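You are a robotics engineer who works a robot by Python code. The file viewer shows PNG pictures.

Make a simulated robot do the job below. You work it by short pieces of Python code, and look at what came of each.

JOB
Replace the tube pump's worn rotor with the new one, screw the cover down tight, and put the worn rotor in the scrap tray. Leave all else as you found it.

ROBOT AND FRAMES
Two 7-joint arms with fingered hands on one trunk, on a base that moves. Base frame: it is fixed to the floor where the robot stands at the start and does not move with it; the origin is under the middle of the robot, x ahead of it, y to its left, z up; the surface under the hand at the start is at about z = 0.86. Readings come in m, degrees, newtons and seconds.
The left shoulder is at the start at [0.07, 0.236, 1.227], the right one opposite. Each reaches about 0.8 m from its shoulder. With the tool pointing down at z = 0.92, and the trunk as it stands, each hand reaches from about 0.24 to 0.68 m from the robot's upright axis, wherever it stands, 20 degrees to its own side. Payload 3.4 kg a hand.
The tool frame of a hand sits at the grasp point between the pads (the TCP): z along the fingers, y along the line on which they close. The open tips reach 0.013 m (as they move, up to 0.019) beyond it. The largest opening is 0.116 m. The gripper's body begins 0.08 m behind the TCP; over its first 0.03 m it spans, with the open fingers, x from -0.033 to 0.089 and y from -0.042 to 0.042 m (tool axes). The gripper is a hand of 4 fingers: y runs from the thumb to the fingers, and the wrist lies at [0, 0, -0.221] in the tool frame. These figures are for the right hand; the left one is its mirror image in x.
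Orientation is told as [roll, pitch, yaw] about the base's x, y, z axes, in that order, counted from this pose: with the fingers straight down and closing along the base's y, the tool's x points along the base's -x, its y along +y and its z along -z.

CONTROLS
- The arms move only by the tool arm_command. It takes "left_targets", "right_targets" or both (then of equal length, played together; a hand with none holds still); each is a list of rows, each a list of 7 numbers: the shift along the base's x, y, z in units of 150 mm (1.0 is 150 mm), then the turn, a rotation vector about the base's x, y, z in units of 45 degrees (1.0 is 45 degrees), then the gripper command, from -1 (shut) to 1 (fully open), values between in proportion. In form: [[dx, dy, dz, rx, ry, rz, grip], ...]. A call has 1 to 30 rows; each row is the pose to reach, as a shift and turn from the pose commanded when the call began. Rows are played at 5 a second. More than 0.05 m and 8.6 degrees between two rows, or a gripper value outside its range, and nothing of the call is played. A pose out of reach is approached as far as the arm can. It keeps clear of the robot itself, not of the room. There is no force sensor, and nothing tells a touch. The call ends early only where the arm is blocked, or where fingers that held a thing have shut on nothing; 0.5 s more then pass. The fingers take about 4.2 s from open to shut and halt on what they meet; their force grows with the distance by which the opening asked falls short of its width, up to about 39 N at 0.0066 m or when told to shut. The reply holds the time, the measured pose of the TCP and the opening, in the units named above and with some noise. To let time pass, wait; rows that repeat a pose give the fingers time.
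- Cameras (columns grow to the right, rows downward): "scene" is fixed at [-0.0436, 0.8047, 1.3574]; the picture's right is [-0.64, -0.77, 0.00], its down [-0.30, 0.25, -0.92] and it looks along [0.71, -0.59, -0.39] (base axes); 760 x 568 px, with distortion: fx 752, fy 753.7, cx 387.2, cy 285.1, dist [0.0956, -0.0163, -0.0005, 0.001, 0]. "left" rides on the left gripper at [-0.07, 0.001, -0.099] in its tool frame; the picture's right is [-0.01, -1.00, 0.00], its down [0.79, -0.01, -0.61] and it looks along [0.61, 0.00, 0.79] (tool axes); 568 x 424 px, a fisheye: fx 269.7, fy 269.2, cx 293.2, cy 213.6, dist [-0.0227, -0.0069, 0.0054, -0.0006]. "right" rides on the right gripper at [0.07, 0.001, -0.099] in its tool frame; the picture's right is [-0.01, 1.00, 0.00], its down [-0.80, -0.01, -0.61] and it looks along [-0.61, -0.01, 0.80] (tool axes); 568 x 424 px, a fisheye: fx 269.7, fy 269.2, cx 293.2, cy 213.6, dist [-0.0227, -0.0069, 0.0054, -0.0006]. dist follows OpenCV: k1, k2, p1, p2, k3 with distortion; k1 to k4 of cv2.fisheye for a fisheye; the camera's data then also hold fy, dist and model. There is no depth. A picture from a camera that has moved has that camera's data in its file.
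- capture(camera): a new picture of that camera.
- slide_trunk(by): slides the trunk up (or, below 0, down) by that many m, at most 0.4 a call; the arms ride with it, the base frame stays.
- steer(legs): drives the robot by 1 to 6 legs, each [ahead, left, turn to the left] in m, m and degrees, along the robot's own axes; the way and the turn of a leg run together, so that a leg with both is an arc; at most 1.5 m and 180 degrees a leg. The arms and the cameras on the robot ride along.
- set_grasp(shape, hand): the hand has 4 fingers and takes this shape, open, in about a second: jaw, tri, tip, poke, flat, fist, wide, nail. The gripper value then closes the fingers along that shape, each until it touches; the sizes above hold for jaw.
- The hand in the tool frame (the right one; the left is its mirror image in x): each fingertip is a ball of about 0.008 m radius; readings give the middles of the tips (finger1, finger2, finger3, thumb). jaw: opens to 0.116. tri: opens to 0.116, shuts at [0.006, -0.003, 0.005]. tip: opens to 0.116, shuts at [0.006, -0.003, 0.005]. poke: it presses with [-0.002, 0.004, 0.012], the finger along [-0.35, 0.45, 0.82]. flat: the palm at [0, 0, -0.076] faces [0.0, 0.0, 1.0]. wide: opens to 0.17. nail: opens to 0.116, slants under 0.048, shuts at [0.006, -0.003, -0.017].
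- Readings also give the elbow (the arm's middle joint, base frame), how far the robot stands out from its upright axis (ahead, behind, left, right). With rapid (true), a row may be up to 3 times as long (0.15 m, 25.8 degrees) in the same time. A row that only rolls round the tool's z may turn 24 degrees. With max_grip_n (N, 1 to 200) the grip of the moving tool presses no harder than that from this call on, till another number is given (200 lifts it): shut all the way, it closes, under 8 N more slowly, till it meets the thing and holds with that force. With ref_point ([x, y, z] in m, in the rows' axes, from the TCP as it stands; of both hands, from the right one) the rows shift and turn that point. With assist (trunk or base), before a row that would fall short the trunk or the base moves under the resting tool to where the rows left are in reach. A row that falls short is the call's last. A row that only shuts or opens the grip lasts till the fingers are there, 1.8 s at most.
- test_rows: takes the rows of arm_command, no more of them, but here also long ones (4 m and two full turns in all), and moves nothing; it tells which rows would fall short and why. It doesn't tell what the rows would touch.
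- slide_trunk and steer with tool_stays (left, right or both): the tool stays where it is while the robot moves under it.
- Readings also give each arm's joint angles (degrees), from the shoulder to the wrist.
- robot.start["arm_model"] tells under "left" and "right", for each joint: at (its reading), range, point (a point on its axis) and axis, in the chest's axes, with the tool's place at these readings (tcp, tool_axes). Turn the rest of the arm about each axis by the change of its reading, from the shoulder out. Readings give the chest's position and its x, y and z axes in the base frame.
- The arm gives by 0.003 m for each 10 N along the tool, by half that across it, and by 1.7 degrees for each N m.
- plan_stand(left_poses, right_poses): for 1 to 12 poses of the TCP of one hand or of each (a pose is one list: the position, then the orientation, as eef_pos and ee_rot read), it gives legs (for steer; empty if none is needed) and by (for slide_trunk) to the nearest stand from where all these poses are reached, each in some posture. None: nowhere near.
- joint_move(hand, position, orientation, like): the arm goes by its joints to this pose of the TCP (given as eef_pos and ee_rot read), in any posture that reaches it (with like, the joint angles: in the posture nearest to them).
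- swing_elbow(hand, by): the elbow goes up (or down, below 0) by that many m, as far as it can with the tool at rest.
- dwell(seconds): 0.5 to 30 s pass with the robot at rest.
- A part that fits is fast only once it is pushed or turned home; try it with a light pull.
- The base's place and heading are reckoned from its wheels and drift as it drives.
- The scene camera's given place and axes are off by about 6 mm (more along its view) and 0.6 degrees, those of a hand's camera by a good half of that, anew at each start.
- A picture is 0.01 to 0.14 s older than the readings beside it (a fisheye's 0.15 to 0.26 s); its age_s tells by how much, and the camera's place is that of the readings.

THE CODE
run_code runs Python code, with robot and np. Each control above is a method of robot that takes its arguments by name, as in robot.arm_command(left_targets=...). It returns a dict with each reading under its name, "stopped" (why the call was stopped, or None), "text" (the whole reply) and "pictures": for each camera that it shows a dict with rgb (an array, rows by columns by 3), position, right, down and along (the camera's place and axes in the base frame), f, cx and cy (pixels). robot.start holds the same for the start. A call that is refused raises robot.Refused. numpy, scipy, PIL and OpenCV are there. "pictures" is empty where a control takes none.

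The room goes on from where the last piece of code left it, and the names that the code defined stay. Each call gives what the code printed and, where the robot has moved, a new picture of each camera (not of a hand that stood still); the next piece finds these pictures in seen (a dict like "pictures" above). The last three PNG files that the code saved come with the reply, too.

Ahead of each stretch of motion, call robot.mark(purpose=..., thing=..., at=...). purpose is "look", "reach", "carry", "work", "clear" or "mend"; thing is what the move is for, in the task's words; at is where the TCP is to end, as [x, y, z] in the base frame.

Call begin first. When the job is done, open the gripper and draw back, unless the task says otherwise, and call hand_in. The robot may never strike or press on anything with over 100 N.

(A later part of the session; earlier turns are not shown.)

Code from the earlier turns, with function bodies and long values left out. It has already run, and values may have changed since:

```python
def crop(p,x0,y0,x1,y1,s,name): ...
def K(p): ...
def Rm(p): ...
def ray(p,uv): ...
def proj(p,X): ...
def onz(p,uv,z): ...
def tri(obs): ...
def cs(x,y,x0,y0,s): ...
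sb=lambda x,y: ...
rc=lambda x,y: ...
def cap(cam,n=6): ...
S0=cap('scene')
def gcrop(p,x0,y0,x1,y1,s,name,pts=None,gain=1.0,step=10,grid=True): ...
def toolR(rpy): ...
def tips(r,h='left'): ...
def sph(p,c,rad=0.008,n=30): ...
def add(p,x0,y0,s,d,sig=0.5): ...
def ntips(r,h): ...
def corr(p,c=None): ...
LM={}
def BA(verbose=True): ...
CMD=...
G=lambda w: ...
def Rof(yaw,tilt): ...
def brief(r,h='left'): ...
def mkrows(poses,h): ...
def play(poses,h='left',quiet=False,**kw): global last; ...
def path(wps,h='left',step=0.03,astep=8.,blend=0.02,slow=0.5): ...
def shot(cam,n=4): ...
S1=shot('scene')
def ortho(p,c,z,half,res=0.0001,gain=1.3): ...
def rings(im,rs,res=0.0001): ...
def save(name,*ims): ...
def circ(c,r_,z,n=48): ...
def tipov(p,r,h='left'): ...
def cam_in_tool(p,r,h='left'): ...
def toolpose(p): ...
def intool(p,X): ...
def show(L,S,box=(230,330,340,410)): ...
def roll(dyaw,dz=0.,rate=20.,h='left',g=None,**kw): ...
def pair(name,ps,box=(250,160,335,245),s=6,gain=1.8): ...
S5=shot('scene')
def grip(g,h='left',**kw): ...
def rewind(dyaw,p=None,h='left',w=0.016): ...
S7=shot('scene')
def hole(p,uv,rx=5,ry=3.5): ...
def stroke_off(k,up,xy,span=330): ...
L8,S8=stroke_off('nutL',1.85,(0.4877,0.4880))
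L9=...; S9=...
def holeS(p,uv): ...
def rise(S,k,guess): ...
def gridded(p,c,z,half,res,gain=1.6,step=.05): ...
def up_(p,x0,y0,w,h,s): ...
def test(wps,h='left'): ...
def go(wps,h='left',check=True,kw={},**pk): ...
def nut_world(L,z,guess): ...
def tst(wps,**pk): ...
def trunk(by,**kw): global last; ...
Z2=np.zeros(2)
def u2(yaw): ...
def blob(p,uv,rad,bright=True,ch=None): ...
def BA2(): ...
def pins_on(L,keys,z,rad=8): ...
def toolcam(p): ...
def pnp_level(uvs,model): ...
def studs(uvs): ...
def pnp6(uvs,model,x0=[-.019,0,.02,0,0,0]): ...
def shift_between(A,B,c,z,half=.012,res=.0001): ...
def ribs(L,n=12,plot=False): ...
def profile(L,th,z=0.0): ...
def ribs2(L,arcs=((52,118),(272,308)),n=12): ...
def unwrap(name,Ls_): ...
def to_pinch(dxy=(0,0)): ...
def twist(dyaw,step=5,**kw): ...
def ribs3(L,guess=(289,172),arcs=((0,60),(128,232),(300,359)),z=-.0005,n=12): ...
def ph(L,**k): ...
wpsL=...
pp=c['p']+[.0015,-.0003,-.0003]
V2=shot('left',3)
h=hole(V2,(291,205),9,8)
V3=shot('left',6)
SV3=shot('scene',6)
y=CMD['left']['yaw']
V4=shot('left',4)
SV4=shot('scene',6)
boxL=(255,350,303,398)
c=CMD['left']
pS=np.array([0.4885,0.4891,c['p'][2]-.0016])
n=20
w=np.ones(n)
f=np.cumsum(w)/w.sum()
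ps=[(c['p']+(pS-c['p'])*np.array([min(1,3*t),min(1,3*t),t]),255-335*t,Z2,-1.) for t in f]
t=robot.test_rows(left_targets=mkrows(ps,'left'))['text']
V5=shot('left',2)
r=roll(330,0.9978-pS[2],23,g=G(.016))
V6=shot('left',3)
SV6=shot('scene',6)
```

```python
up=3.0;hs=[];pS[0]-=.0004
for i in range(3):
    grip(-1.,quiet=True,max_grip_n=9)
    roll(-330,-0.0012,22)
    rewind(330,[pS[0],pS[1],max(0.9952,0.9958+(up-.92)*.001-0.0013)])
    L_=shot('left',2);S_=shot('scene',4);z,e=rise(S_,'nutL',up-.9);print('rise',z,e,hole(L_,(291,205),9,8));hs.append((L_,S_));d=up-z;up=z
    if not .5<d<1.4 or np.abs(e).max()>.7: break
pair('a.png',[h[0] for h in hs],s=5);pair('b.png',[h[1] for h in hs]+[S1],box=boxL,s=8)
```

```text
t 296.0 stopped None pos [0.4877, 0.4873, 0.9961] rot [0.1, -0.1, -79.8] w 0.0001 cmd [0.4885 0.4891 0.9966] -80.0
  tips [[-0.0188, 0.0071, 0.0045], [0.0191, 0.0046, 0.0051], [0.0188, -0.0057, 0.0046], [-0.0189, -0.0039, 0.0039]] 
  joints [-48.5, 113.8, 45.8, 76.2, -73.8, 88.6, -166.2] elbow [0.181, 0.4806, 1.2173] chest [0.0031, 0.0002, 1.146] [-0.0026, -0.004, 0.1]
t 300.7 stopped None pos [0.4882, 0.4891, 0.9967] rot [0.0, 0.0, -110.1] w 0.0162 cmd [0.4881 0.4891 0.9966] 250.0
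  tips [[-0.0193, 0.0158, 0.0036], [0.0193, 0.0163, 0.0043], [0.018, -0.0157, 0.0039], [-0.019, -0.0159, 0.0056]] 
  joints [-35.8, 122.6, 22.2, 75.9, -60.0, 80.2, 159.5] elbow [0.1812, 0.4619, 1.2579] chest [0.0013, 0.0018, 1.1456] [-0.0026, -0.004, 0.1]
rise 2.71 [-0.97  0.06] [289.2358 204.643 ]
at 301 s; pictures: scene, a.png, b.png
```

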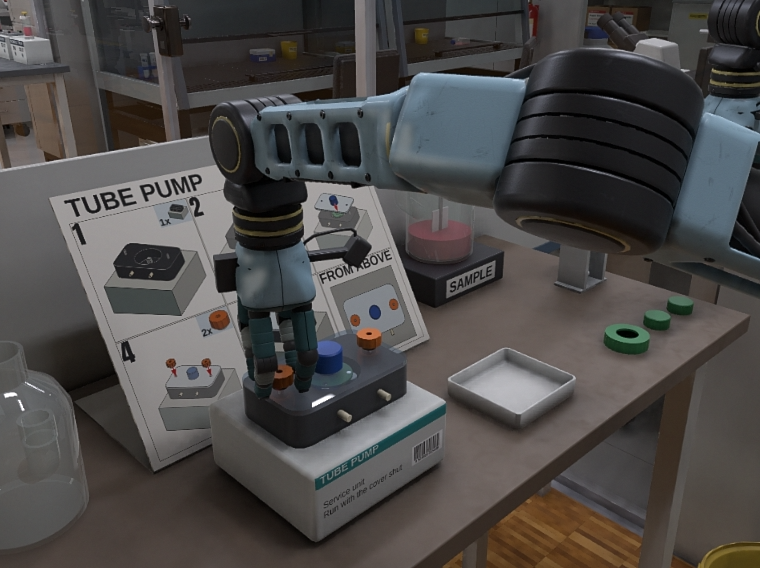

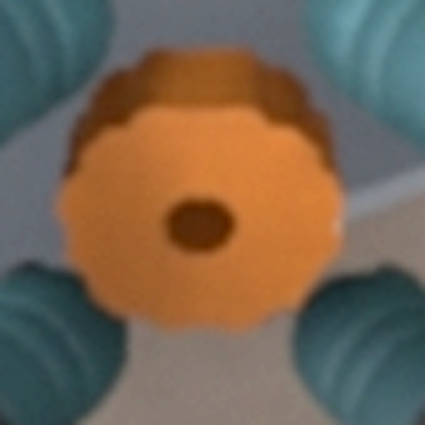

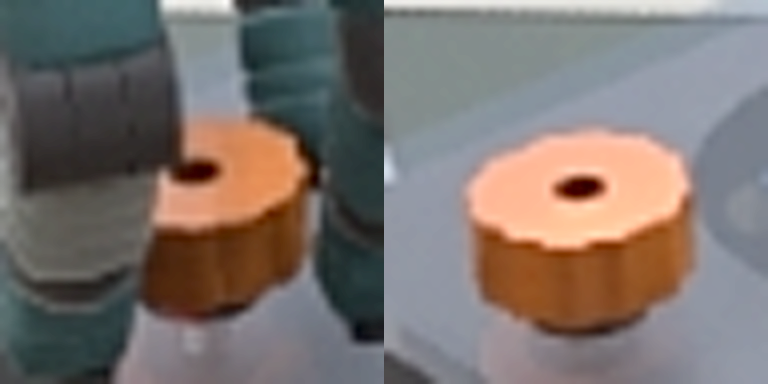

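```python
def holerow(S,v0):
    I=S['rgb'][:,279:282,:2].astype(float).sum((1,2));v=int(round(v0));a=np.arange(v-3,v+4);w=np.clip(I[a].min()+.6*(I[a].max()-I[a].min())-I[a],0,None);return (w*a).sum()/w.sum()
v00=holerow(S1,373)
riseL=lambda S,g:round(float((v00-holerow(S,373-.93*g))/.925),2)
print([riseL(S,g) for S,g in[(S5,1),(S7,2),(S8,2.6),(S9,3.5),(SV6,3),(hs[0][1],2)]])
up=riseL(hs[0][1],2)
for i in range(2):
    grip(-1.,quiet=True,max_grip_n=9)
    roll(-330,-0.0012,22)
    rewind(330 if i==0 else 300,[pS[0],pS[1],max(0.9955,0.9958+(up-.92)*.001-0.0010)])
    L_=shot('left',2);S_=shot('scene',4);z=riseL(S_,up-.9);print('rise',z,hole(L_,(291,205),9,8));hs.append((L_,S_));d=up-z;up=z
    if not .5<d<1.4: break
pair('a.png',[h[0] for h in hs],s=5);pair('b.png',[h[1] for h in hs]+[S1],box=boxL,s=8)
```

```text
[0.91, 1.72, 2.46, 3.37, 3.07, 2.16]
t 306.2 stopped None pos [0.4884, 0.489, 0.9956] rot [-0.1, -0.1, -79.8] w 0.0 cmd [0.4881 0.4891 0.9954] -80.0
  tips [[-0.0197, 0.0078, 0.0055], [0.0189, 0.0037, 0.0047], [0.019, -0.0069, 0.0052], [-0.0192, -0.0033, 0.0046]] 
  joints [-49.0, 113.9, 46.2, 75.8, -73.7, 88.8, -166.4] elbow [0.1805, 0.482, 1.2186] chest [0.0029, 0.0011, 1.146] [-0.0026, -0.004, 0.1]
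t 310.9 stopped None pos [0.4902, 0.4877, 0.996] rot [-0.2, 0.0, -110.1] w 0.0162 cmd [0.4881 0.4891 0.996 ] 250.0
  tips [[-0.019, 0.0163, 0.005], [0.0194, 0.0161, 0.0042], [0.0191, -0.0165, 0.0044], [-0.0185, -0.0162, 0.0051]] 
  joints [-37.1, 122.1, 23.9, 75.8, -61.0, 80.6, 159.9] elbow [0.1817, 0.4617, 1.2559] chest [0.004, 0.0011, 1.1474] [-0.0026, -0.004, 0.1]
rise 1.28 [291.727  205.2033]
t 316.1 stopped None pos [0.4883, 0.4887, 0.9949] rot [-0.2, 0.2, -79.8] w 0.0 cmd [0.4881 0.4891 0.9948] -80.0
  tips [[-0.0196, 0.0074, 0.0052], [0.0192, 0.0053, 0.0028], [0.019, -0.0065, 0.0053], [-0.019, -0.0035, 0.0046]] 
  joints [-49.4, 113.9, 46.6, 75.7, -74.0, 88.9, -166.4] elbow [0.1792, 0.4783, 1.2154] chest [0.0036, 0.0006, 1.1469] [-0.0026, -0.004, 0.1]
t 320.6 stopped None pos [0.4884, 0.4891, 0.9953] rot [0.0, 0.0, -139.9] w 0.0166 cmd [0.4881 0.4891 0.9955] 220.0
  tips [[-0.0191, 0.0162, 0.0055], [0.0185, 0.0162, 0.0051], [0.0186, -0.0157, 0.0051], [-0.0185, -0.0157, 0.0045]] 
  joints [-37.4, 121.2, 25.2, 75.9, -62.2, 81.0, 130.5] elbow [0.1816, 0.4661, 1.2516] chest [0.0038, 0.0008, 1.1468] [-0.0026, -0.004, 0.1]
rise 2.16 [290.846  202.7078]
at 321 s; pictures: scene, left, a.png, b.png
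```

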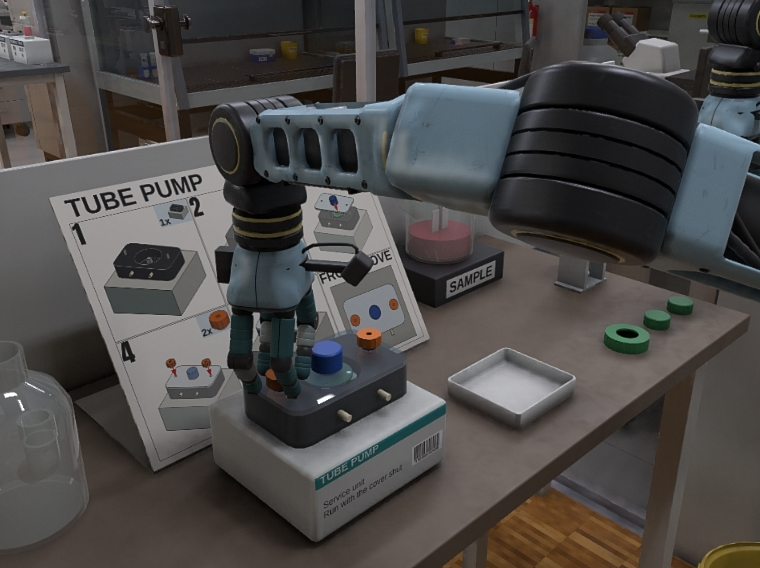

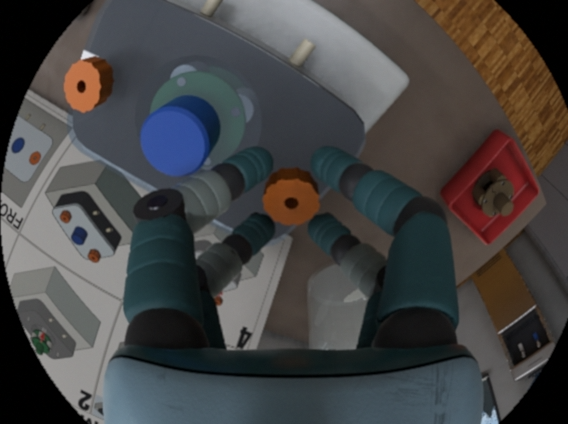

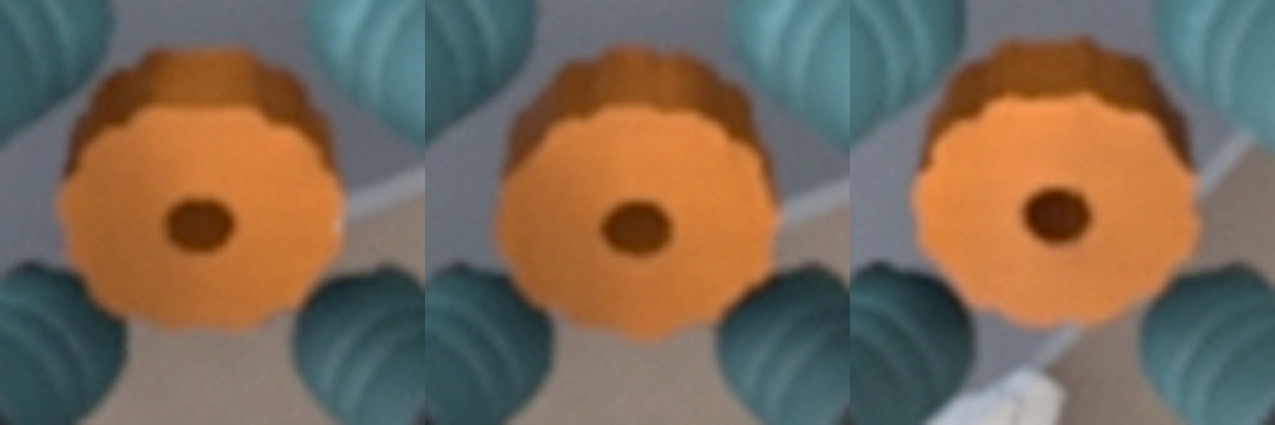

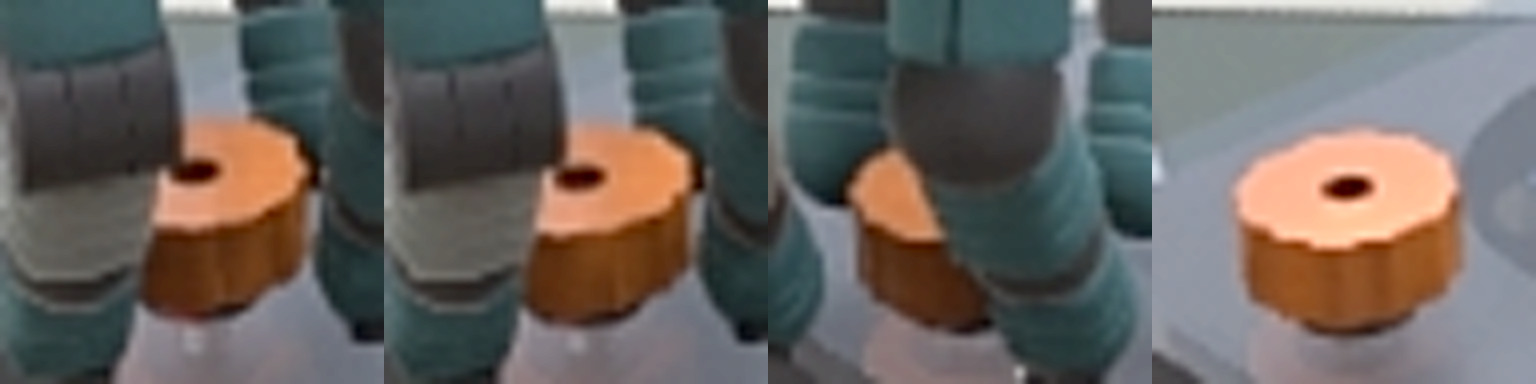

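```python
c=CMD['left'];pp=c['p']+[-.0004,-.0004,-.0003]
play([(pp,c['yaw'],Z2,c['g']),(pp,c['yaw'],Z2,-1.)],quiet=True,max_grip_n=14)
roll(-200,-0.0003,20)
r=grip(G(.018))
assert min(abs(t[1]) for t in r['left_fingertips'])>.0125
W0=shot('left',3);print(ribs3(W0,guess=(291,205)))
CMD['left']['p'];to_pinch()
W1=shot('left',4);SW1=shot('scene',6);h=hole(W1,(289,170),10,9);X=onz(corr(W1),h,.9958);print(h,intool(W1,X)*1000,ribs3(W1),riseL(SW1,0))
gcrop(W1,230,110,360,260,5,'a.png',gain=1.6);pair('b.png',[S1,SW1],box=boxL,s=10)
```

```text
t 325.1 stopped None pos [0.4873, 0.4874, 0.9943] rot [0.2, -0.1, 20.1] w 0.0 cmd [0.4877 0.4887 0.9949] 20.0
  tips [[-0.0195, 0.0058, 0.0047], [0.0193, 0.0021, 0.003], [0.018, -0.0065, 0.005], [-0.0194, -0.0053, 0.0025]] 
  joints [-46.0, 114.8, 41.7, 76.6, -72.1, 87.2, -66.4] elbow [0.1787, 0.4733, 1.2234] chest [0.0011, 0.0007, 1.1466] [-0.0026, -0.004, 0.1]
t 326.4 stopped None pos [0.4874, 0.4869, 0.9942] rot [0.1, 0.0, 20.2] w 0.0188 cmd [0.4877 0.4887 0.9949] 20.0
  tips [[-0.0187, 0.0178, 0.0054], [0.0191, 0.0172, 0.0047], [0.019, -0.0182, 0.0051], [-0.019, -0.0171, 0.0048]] 
  joints [-46.0, 114.8, 41.7, 76.6, -72.1, 87.2, -66.3] elbow [0.1787, 0.4733, 1.2234] chest [0.0012, 0.0003, 1.1466] [-0.0026, -0.004, 0.1]
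hole [289.7 204.3] hand 20.0 world 0.2 amp 0.24
t 328.3 stopped None pos [0.471, 0.4804, 0.9941] rot [0.2, -0.1, 20.2] w 0.0349 cmd [0.4698 0.4822 0.9949] 20.0
  tips [[-0.0191, 0.0256, 0.0047], [0.0189, 0.0262, 0.0045], [0.0191, -0.0256, 0.005], [-0.0185, -0.0254, 0.0055]] 
  joints [-42.0, 110.6, 40.5, 82.9, -74.8, 88.4, -63.4] elbow [0.1602, 0.4858, 1.2176] chest [0.001, 0.0004, 1.1466] [-0.0026, -0.004, 0.1]
[290.9199 172.712 ] [-17.3455   0.5346  -1.1163] hole [290.9 172.7] hand 20.7 world 29.5 amp 0.23 -2.2
at 328 s; pictures: scene, left, a.png, b.png
```

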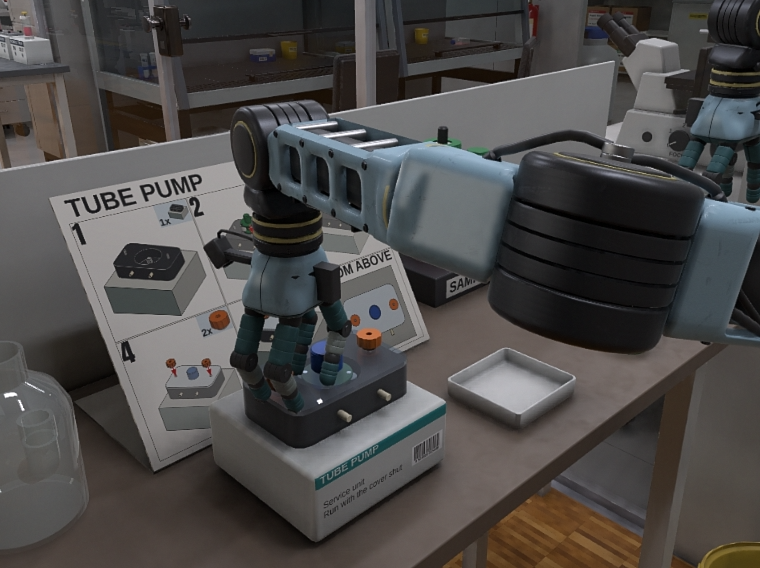

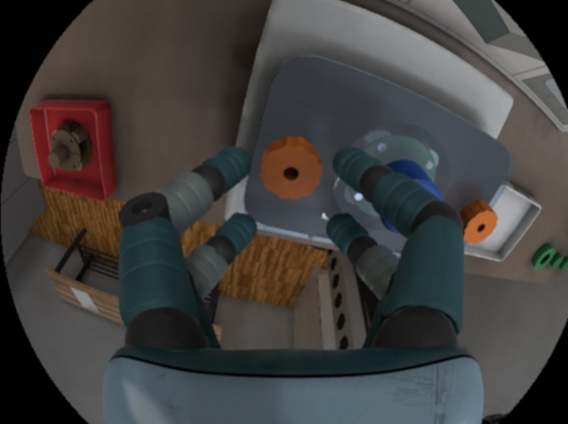

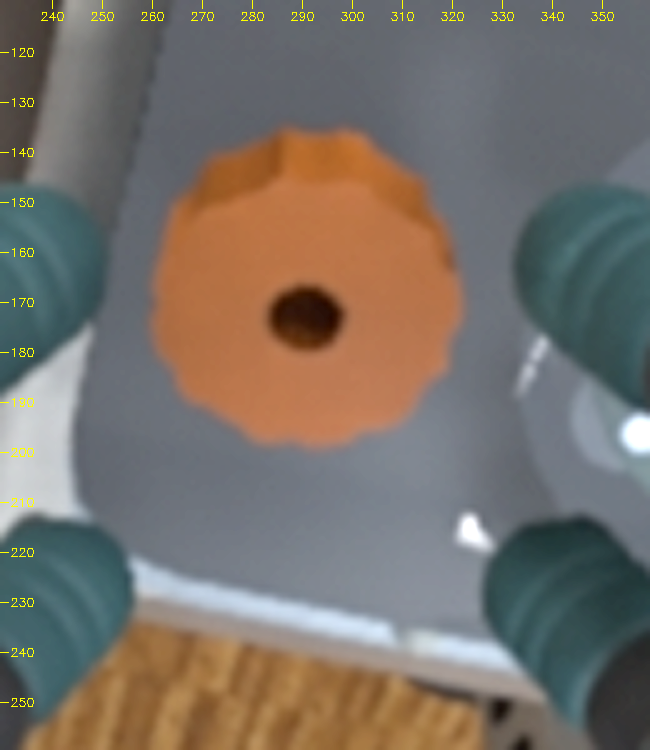

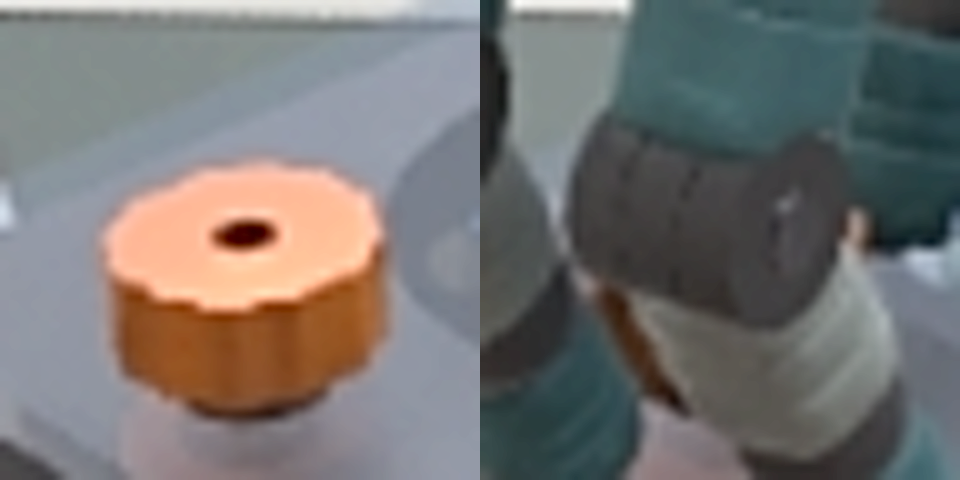

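```python
c=CMD['left']
grip(-1.,max_grip_n=25)
W2=shot('left',4);print(ribs3(W2));prev=ph(W2);Ws=[W2]
for i in range(4):
    r=twist(-24,6);U=shot('left',4);Ws.append(U);p_=ph(U);slip=(prev-p_+3)%30-3;prev=p_
    S_=shot('scene',3);print(ribs3(U),'slip',round(slip,1),'lag',round(r['left_ee_rot'][2]-CMD['left']['yaw'],1),rise(S_,'nutR',0))
    if slip>8: break
pair('a.png',Ws,box=(240,120,340,250),s=3)
```

```text
t 331.0 stopped None pos [0.471, 0.4802, 0.9938] rot [0.2, 0.1, 20.2] w 0.0156 cmd [0.4698 0.4822 0.9949] 20.0
  tips [[-0.0189, 0.0174, 0.0049], [0.0184, 0.0051, 0.0032], [0.0188, -0.0054, 0.0032], [-0.0192, -0.0174, 0.0024]] 
  joints [-42.1, 110.7, 40.5, 82.9, -74.7, 88.5, -63.4] elbow [0.1617, 0.4852, 1.2174] chest [0.0014, 0.0006, 1.1465] [-0.0026, -0.004, 0.1]
hole [290.4 169.7] hand 16.1 world 4.1 amp 0.24
t 333.1 stopped None pos [0.4691, 0.4887, 0.9945] rot [0.1, 0.3, -4.0] w 0.0155 cmd [0.4687 0.49   0.9949] -4.0
  tips [[-0.0189, 0.0174, 0.0049], [0.0184, 0.0051, 0.0032], [0.0188, -0.0054, 0.0032], [-0.0192, -0.0174, 0.0024]] 
  joints [-43.4, 109.8, 42.6, 81.7, -75.7, 89.7, -88.7] elbow [0.162, 0.4885, 1.2099] chest [0.0042, 0.0023, 1.1468] [-0.0026, -0.004, 0.1]
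hole [290.6 169.1] hand 15.7 world 10.3 amp 0.24 slip 0.4 lag 0.0 (-0.13, array([ 0.04, -0.  ]))
t 334.4 stopped None pos [0.4716, 0.4972, 0.9945] rot [0.0, 0.4, -27.9] w 0.0155 cmd [0.4709 0.4976 0.9949] -28.0
  tips [[-0.0189, 0.0174, 0.0049], [0.0184, 0.0051, 0.0032], [0.0188, -0.0054, 0.0032], [-0.0192, -0.0174, 0.0024]] 
  joints [-43.7, 110.2, 42.4, 79.8, -75.5, 89.7, -114.2] elbow [0.1632, 0.4844, 1.2131] chest [0.0036, 0.0009, 1.1455] [-0.0026, -0.004, 0.1]
hole [291.1 169. ] hand 14.5 world 17.6 amp 0.25 slip 1.2 lag 0.1 (-0.13, array([ 0.05, -0.  ]))
t 335.8 stopped None pos [0.476, 0.5024, 0.9936] rot [-0.2, -0.2, -51.6] w 0.0153 cmd [0.476  0.5037 0.9949] -52.0
  tips [[-0.0189, 0.0174, 0.0049], [0.0184, 0.0051, 0.0032], [0.0188, -0.0054, 0.0032], [-0.0192, -0.0174, 0.0024]] 
  joints [-45.3, 111.6, 42.6, 76.7, -74.2, 88.9, -140.0] elbow [0.1679, 0.482, 1.2159] chest [0.0015, 0.001, 1.1465] [-0.0027, -0.004, 0.1]
hole [291.2 169.2] hand 11.3 world 27.1 amp 0.25 slip 3.2 lag 0.4 (-0.13, array([ 0., -0.]))
t 337.2 stopped None pos [0.4836, 0.506, 0.9934] rot [0.0, 0.2, -75.3] w 0.015 cmd [0.4831 0.5071 0.9949] -76.0
  tips [[-0.0189, 0.0174, 0.0049], [0.0184, 0.0051, 0.0032], [0.0188, -0.0054, 0.0032], [-0.0192, -0.0174, 0.0024]] 
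  joints [-48.0, 112.5, 45.4, 74.5, -74.6, 89.3, -164.4] elbow [0.1754, 0.4829, 1.2154] chest [0.004, 0.0029, 1.1455] [-0.0026, -0.004, 0.1]
hole [291.7 169.4] hand 3.2 world 11.5 amp 0.27 slip 8.1 lag 0.7 (-0.13, array([ 0.01, -0.  ]))
at 337 s; pictures: scene, left, a.png
```

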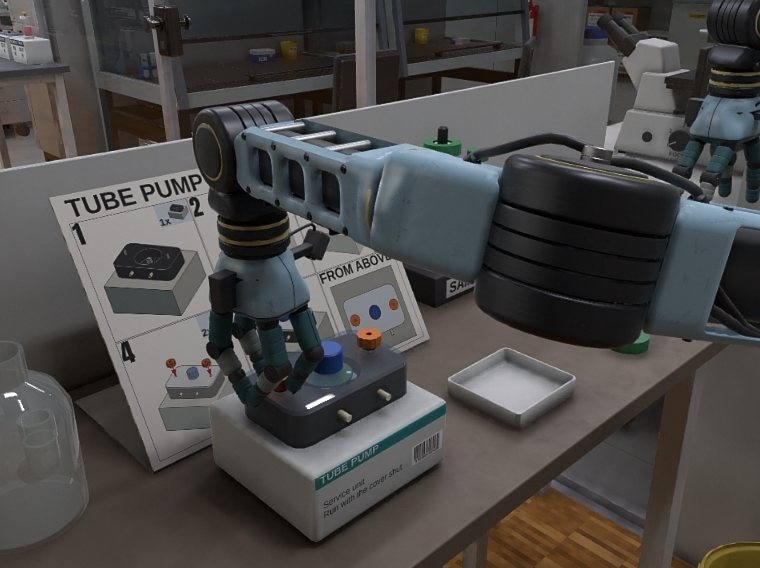

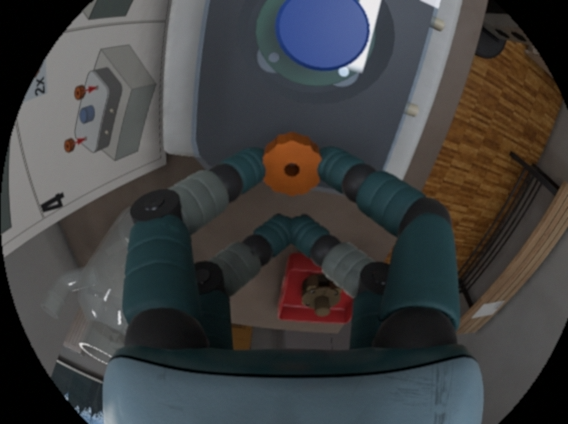

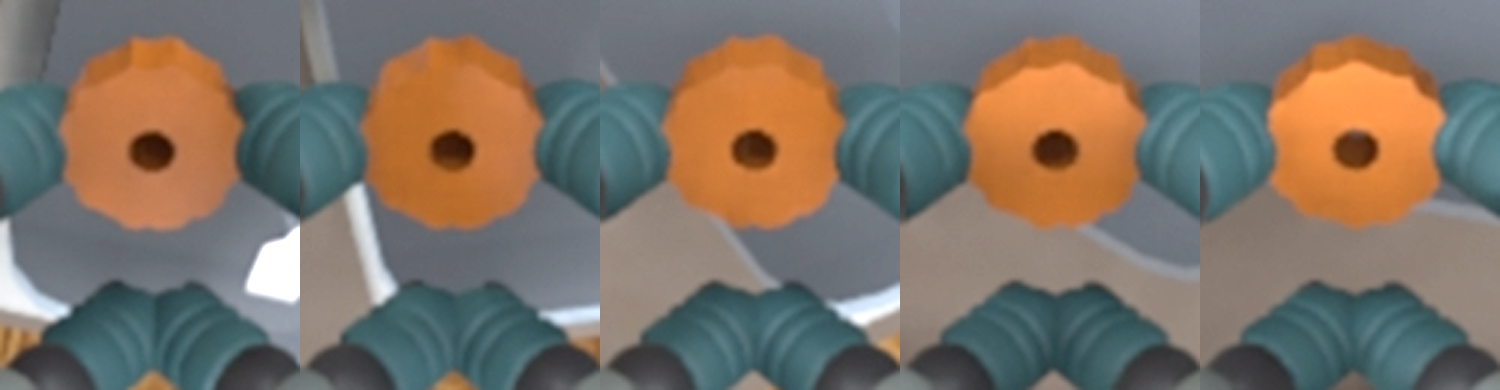

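```python
c=CMD['left'];piv=c['p']+.019*u2(c['yaw'])
for dy in(-12,-9,-6):
    t=robot.test_rows(left_targets=mkrows([(piv-.019*u2(y),y,Z2,-1.) for y in c['yaw']+dy*np.array([.5,1])],'left'))['text']
    if 'every row' in t: break
print(dy,t.split('\n')[0])
if 'every row' in t:
    r=twist(dy,6);U=shot('left',4);print(ribs3(U),'lag',round(r['left_ee_rot'][2]-CMD['left']['yaw'],1))
robot.mark(purpose='clear',thing='left thumb nut',at=[0.36,0.47,1.10])
r=grip(G(.038))
U=shot('left',4);print(ribs3(U))
c=CMD['left']['p']
wps=[dict(p=c+[0,0,.05],g=G(.046)),dict(p=[.40,.47,1.13],yaw=-70,g=1.)]
print(tst(wps,step=.026,blend=.02,slow=.3))
```

```text
-9 every row is in reach
t 338.4 stopped None pos [0.4866, 0.5049, 0.9946] rot [0.2, 0.4, -84.2] w 0.0151 cmd [0.486  0.5076 0.9949] -85.0
  tips [[-0.0189, 0.0174, 0.0049], [0.0184, 0.0051, 0.0032], [0.0188, -0.0054, 0.0032], [-0.0192, -0.0174, 0.0024]] 
  joints [-66.0, 109.3, 71.0, 74.1, -84.1, 95.5, -171.8] elbow [0.1792, 0.4842, 1.1846] chest [0.003, 0.0017, 1.147] [-0.0026, -0.004, 0.1]
hole [292.  173.4] hand 26.9 world 8.9 amp 0.27 lag 0.8
t 339.8 stopped None pos [0.4853, 0.504, 0.9956] rot [-0.1, 0.2, -84.8] w 0.0386 cmd [0.486  0.5076 0.9949] -85.0
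  tips [[-0.0191, 0.028, 0.0038], [0.0186, 0.0253, 0.0042], [0.0192, -0.0273, 0.0043], [-0.018, -0.0268, 0.0038]] 
  joints [-66.1, 109.3, 71.1, 74.0, -83.9, 95.7, -172.5] elbow [0.1792, 0.4842, 1.1846] chest [0.0032, 0.0012, 1.1475] [-0.0026, -0.004, 0.1]
hole [288.1 174.2] hand 25.8 world 9.4 amp 0.25
left hand would fall short: row 2 (row 2: joint 1, 7 at its end (1 is at the shoulder); short by 0.025 m and 0.0 degrees; another posture of the arm reaches the last pose; with assist the robot looks for a place from which the rows are in reach)
at 340 s; pictures: scene, left
```

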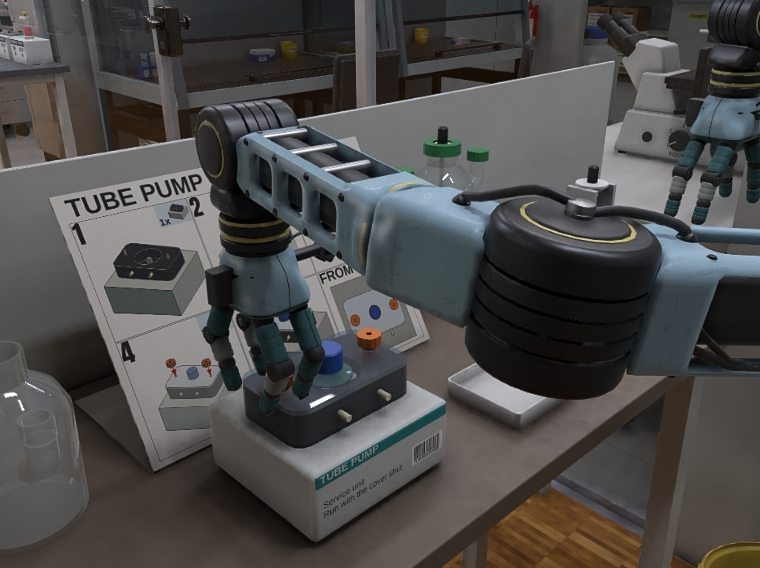

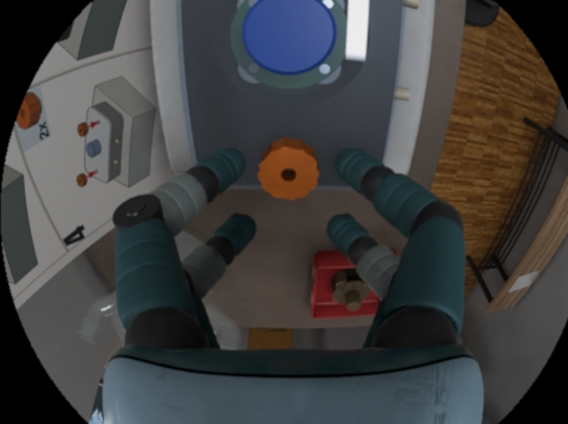

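```python
c=CMD['left']['p']
wps=[dict(p=c+[-.005,-.002,.05],yaw=-65,g=G(.046)),dict(p=[.385,.47,1.13],yaw=-15,g=1.)]
robot.mark(purpose='clear',thing='tube pump',at=[.385,.47,1.13])
r=go(wps,step=.022,blend=.02,slow=.3)
print(r['text'])
SZ=shot('scene',8);LZ=shot('left',4)
print(rise(SZ,'nutL',0),riseL(SZ,0),rise(SZ,'nutR',0))
pair('a.png',[S1,SZ],box=(235,320,415,455),s=4,gain=1.6)
save('b.png',S0['rgb'],SZ['rgb'])
```

```text
16 rows
t 343.6 stopped None pos [0.3851, 0.4695, 1.1297] rot [0.0, -0.2, -15.0] w 0.1156 cmd [0.385 0.47  1.13 ] -15.0
  tips [[-0.0193, 0.0665, 0.0032], [0.0183, 0.0663, 0.0042], [0.0201, -0.0659, 0.0047], [-0.0182, -0.0662, 0.0044]] 
  joints [-16.7, 102.2, 44.1, 92.8, -75.7, 115.5, -92.5] elbow [0.113, 0.4983, 1.2149] chest [0.003, 0.0013, 1.148] [-0.0026, -0.004, 0.1]
time_s: 343.6
left_eef_pos: [0.3851, 0.4695, 1.1297]
left_ee_rot: [0.0, -0.2, -15.0]
left_gripper_width: 0.1156
left_shape: tri
left_fingertips: [[-0.0193, 0.0665, 0.0032], [0.0183, 0.0663, 0.0042], [0.0201, -0.0659, 0.0047], [-0.0182, -0.0662, 0.0044]]
left_joint angles: [-16.7, 102.2, 44.1, 92.8, -75.7, 115.5, -92.5]
left_elbow: [0.113, 0.4983, 1.2149]
right_eef_pos: [0.407, -0.1294, 1.0589]
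right_ee_rot: [0.0, 0.0, 0.0]
right_gripper_width: 0.1158
right_shape: jaw
right_fingertips: [[0.0195, 0.0654, 0.0048], [-0.0185, 0.067, 0.005], [-0.0193, -0.0664, 0.0053], [0.0185, -0.0662, 0.0049]]
right_joint angles: [109.4, 42.6, -87.3, 110.6, -70.9, 99.6, 159.9]
right_elbow: [0.2785, -0.4009, 1.2225]
left joints allow a turn about the tool's z of: [80.0, -280.0]
trunk travel left (down, up): [-0.653, 0.287]
robot x, y, heading: [-0.0026, -0.004, 0.1]
stands out: [0.48, 0.263, 0.56, 0.46]
chest position: [0.003, 0.0013, 1.148]
chest axes: [[1.0, 0.0, -0.0023], [0.0, 1.0, -0.001], [0.0023, 0.001, 1.0]]
(-0.09, array([-0.15,  0.01])) -0.08 (-0.08, array([ 0.06, -0.  ]))
at 344 s; pictures: scene, left, a.png, b.png
```

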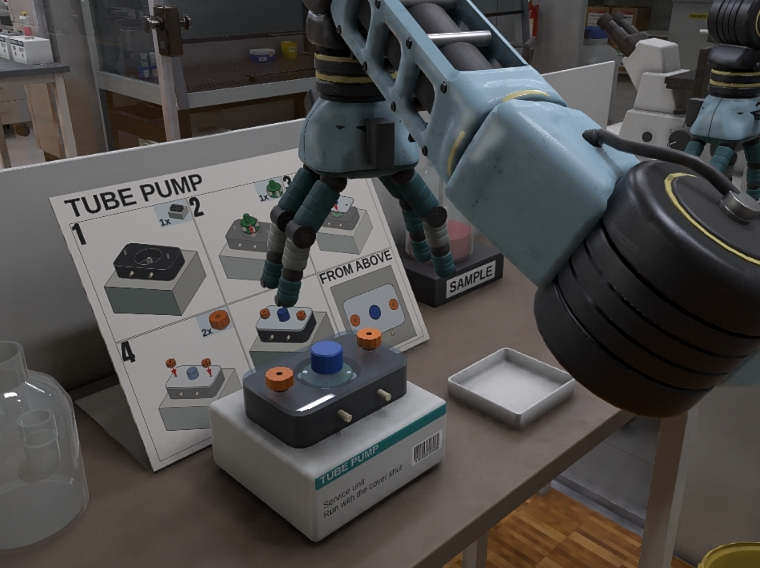

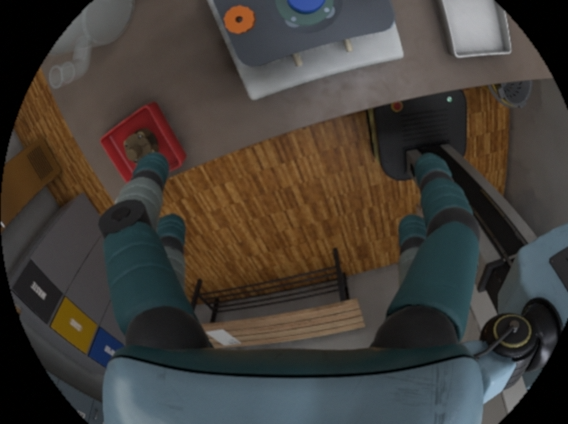

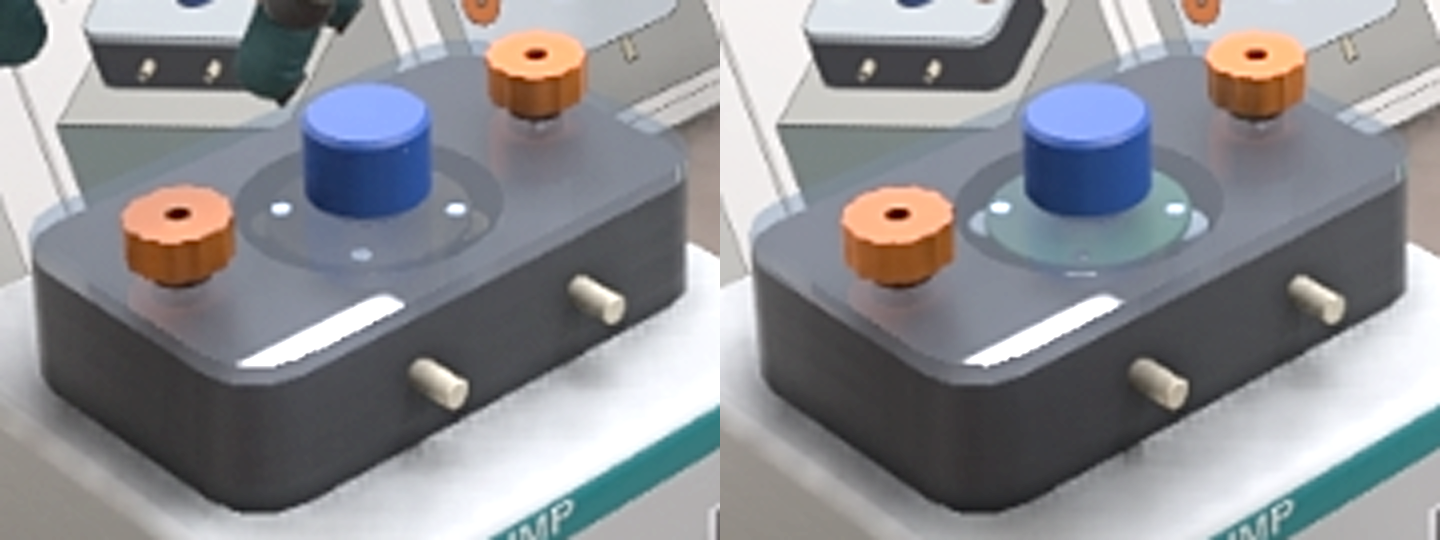

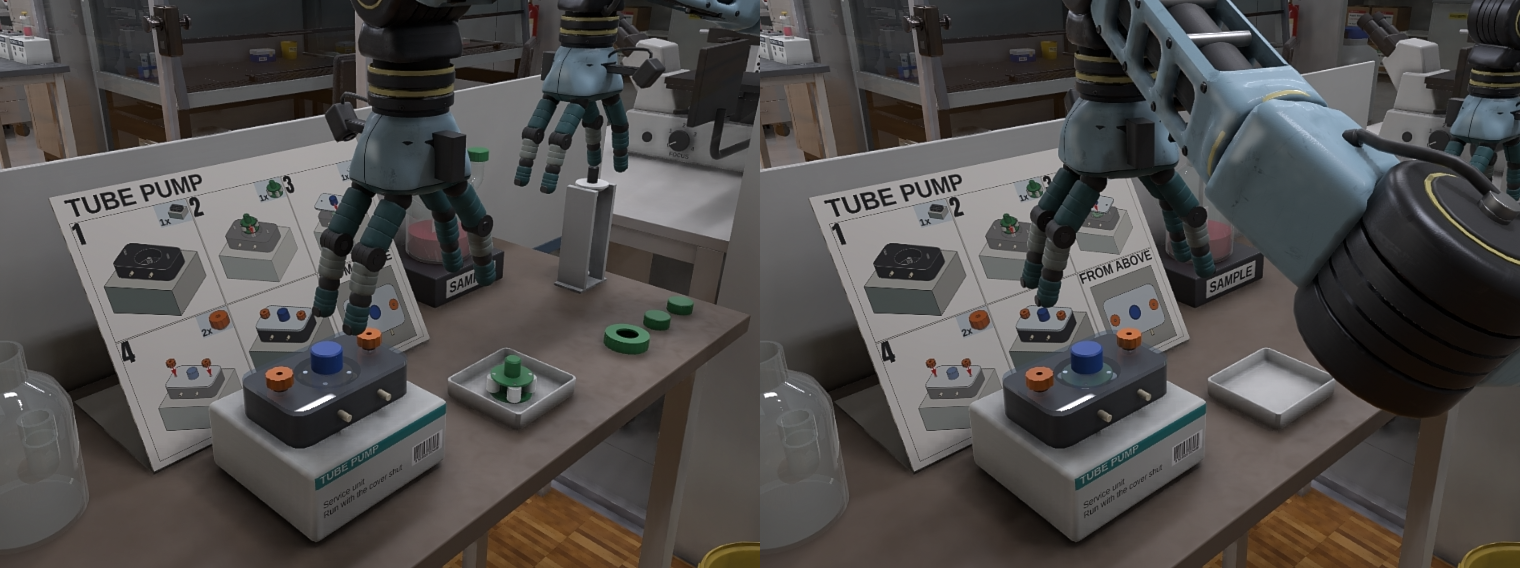

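Request:
hand_in()

```text
Handed in.
```

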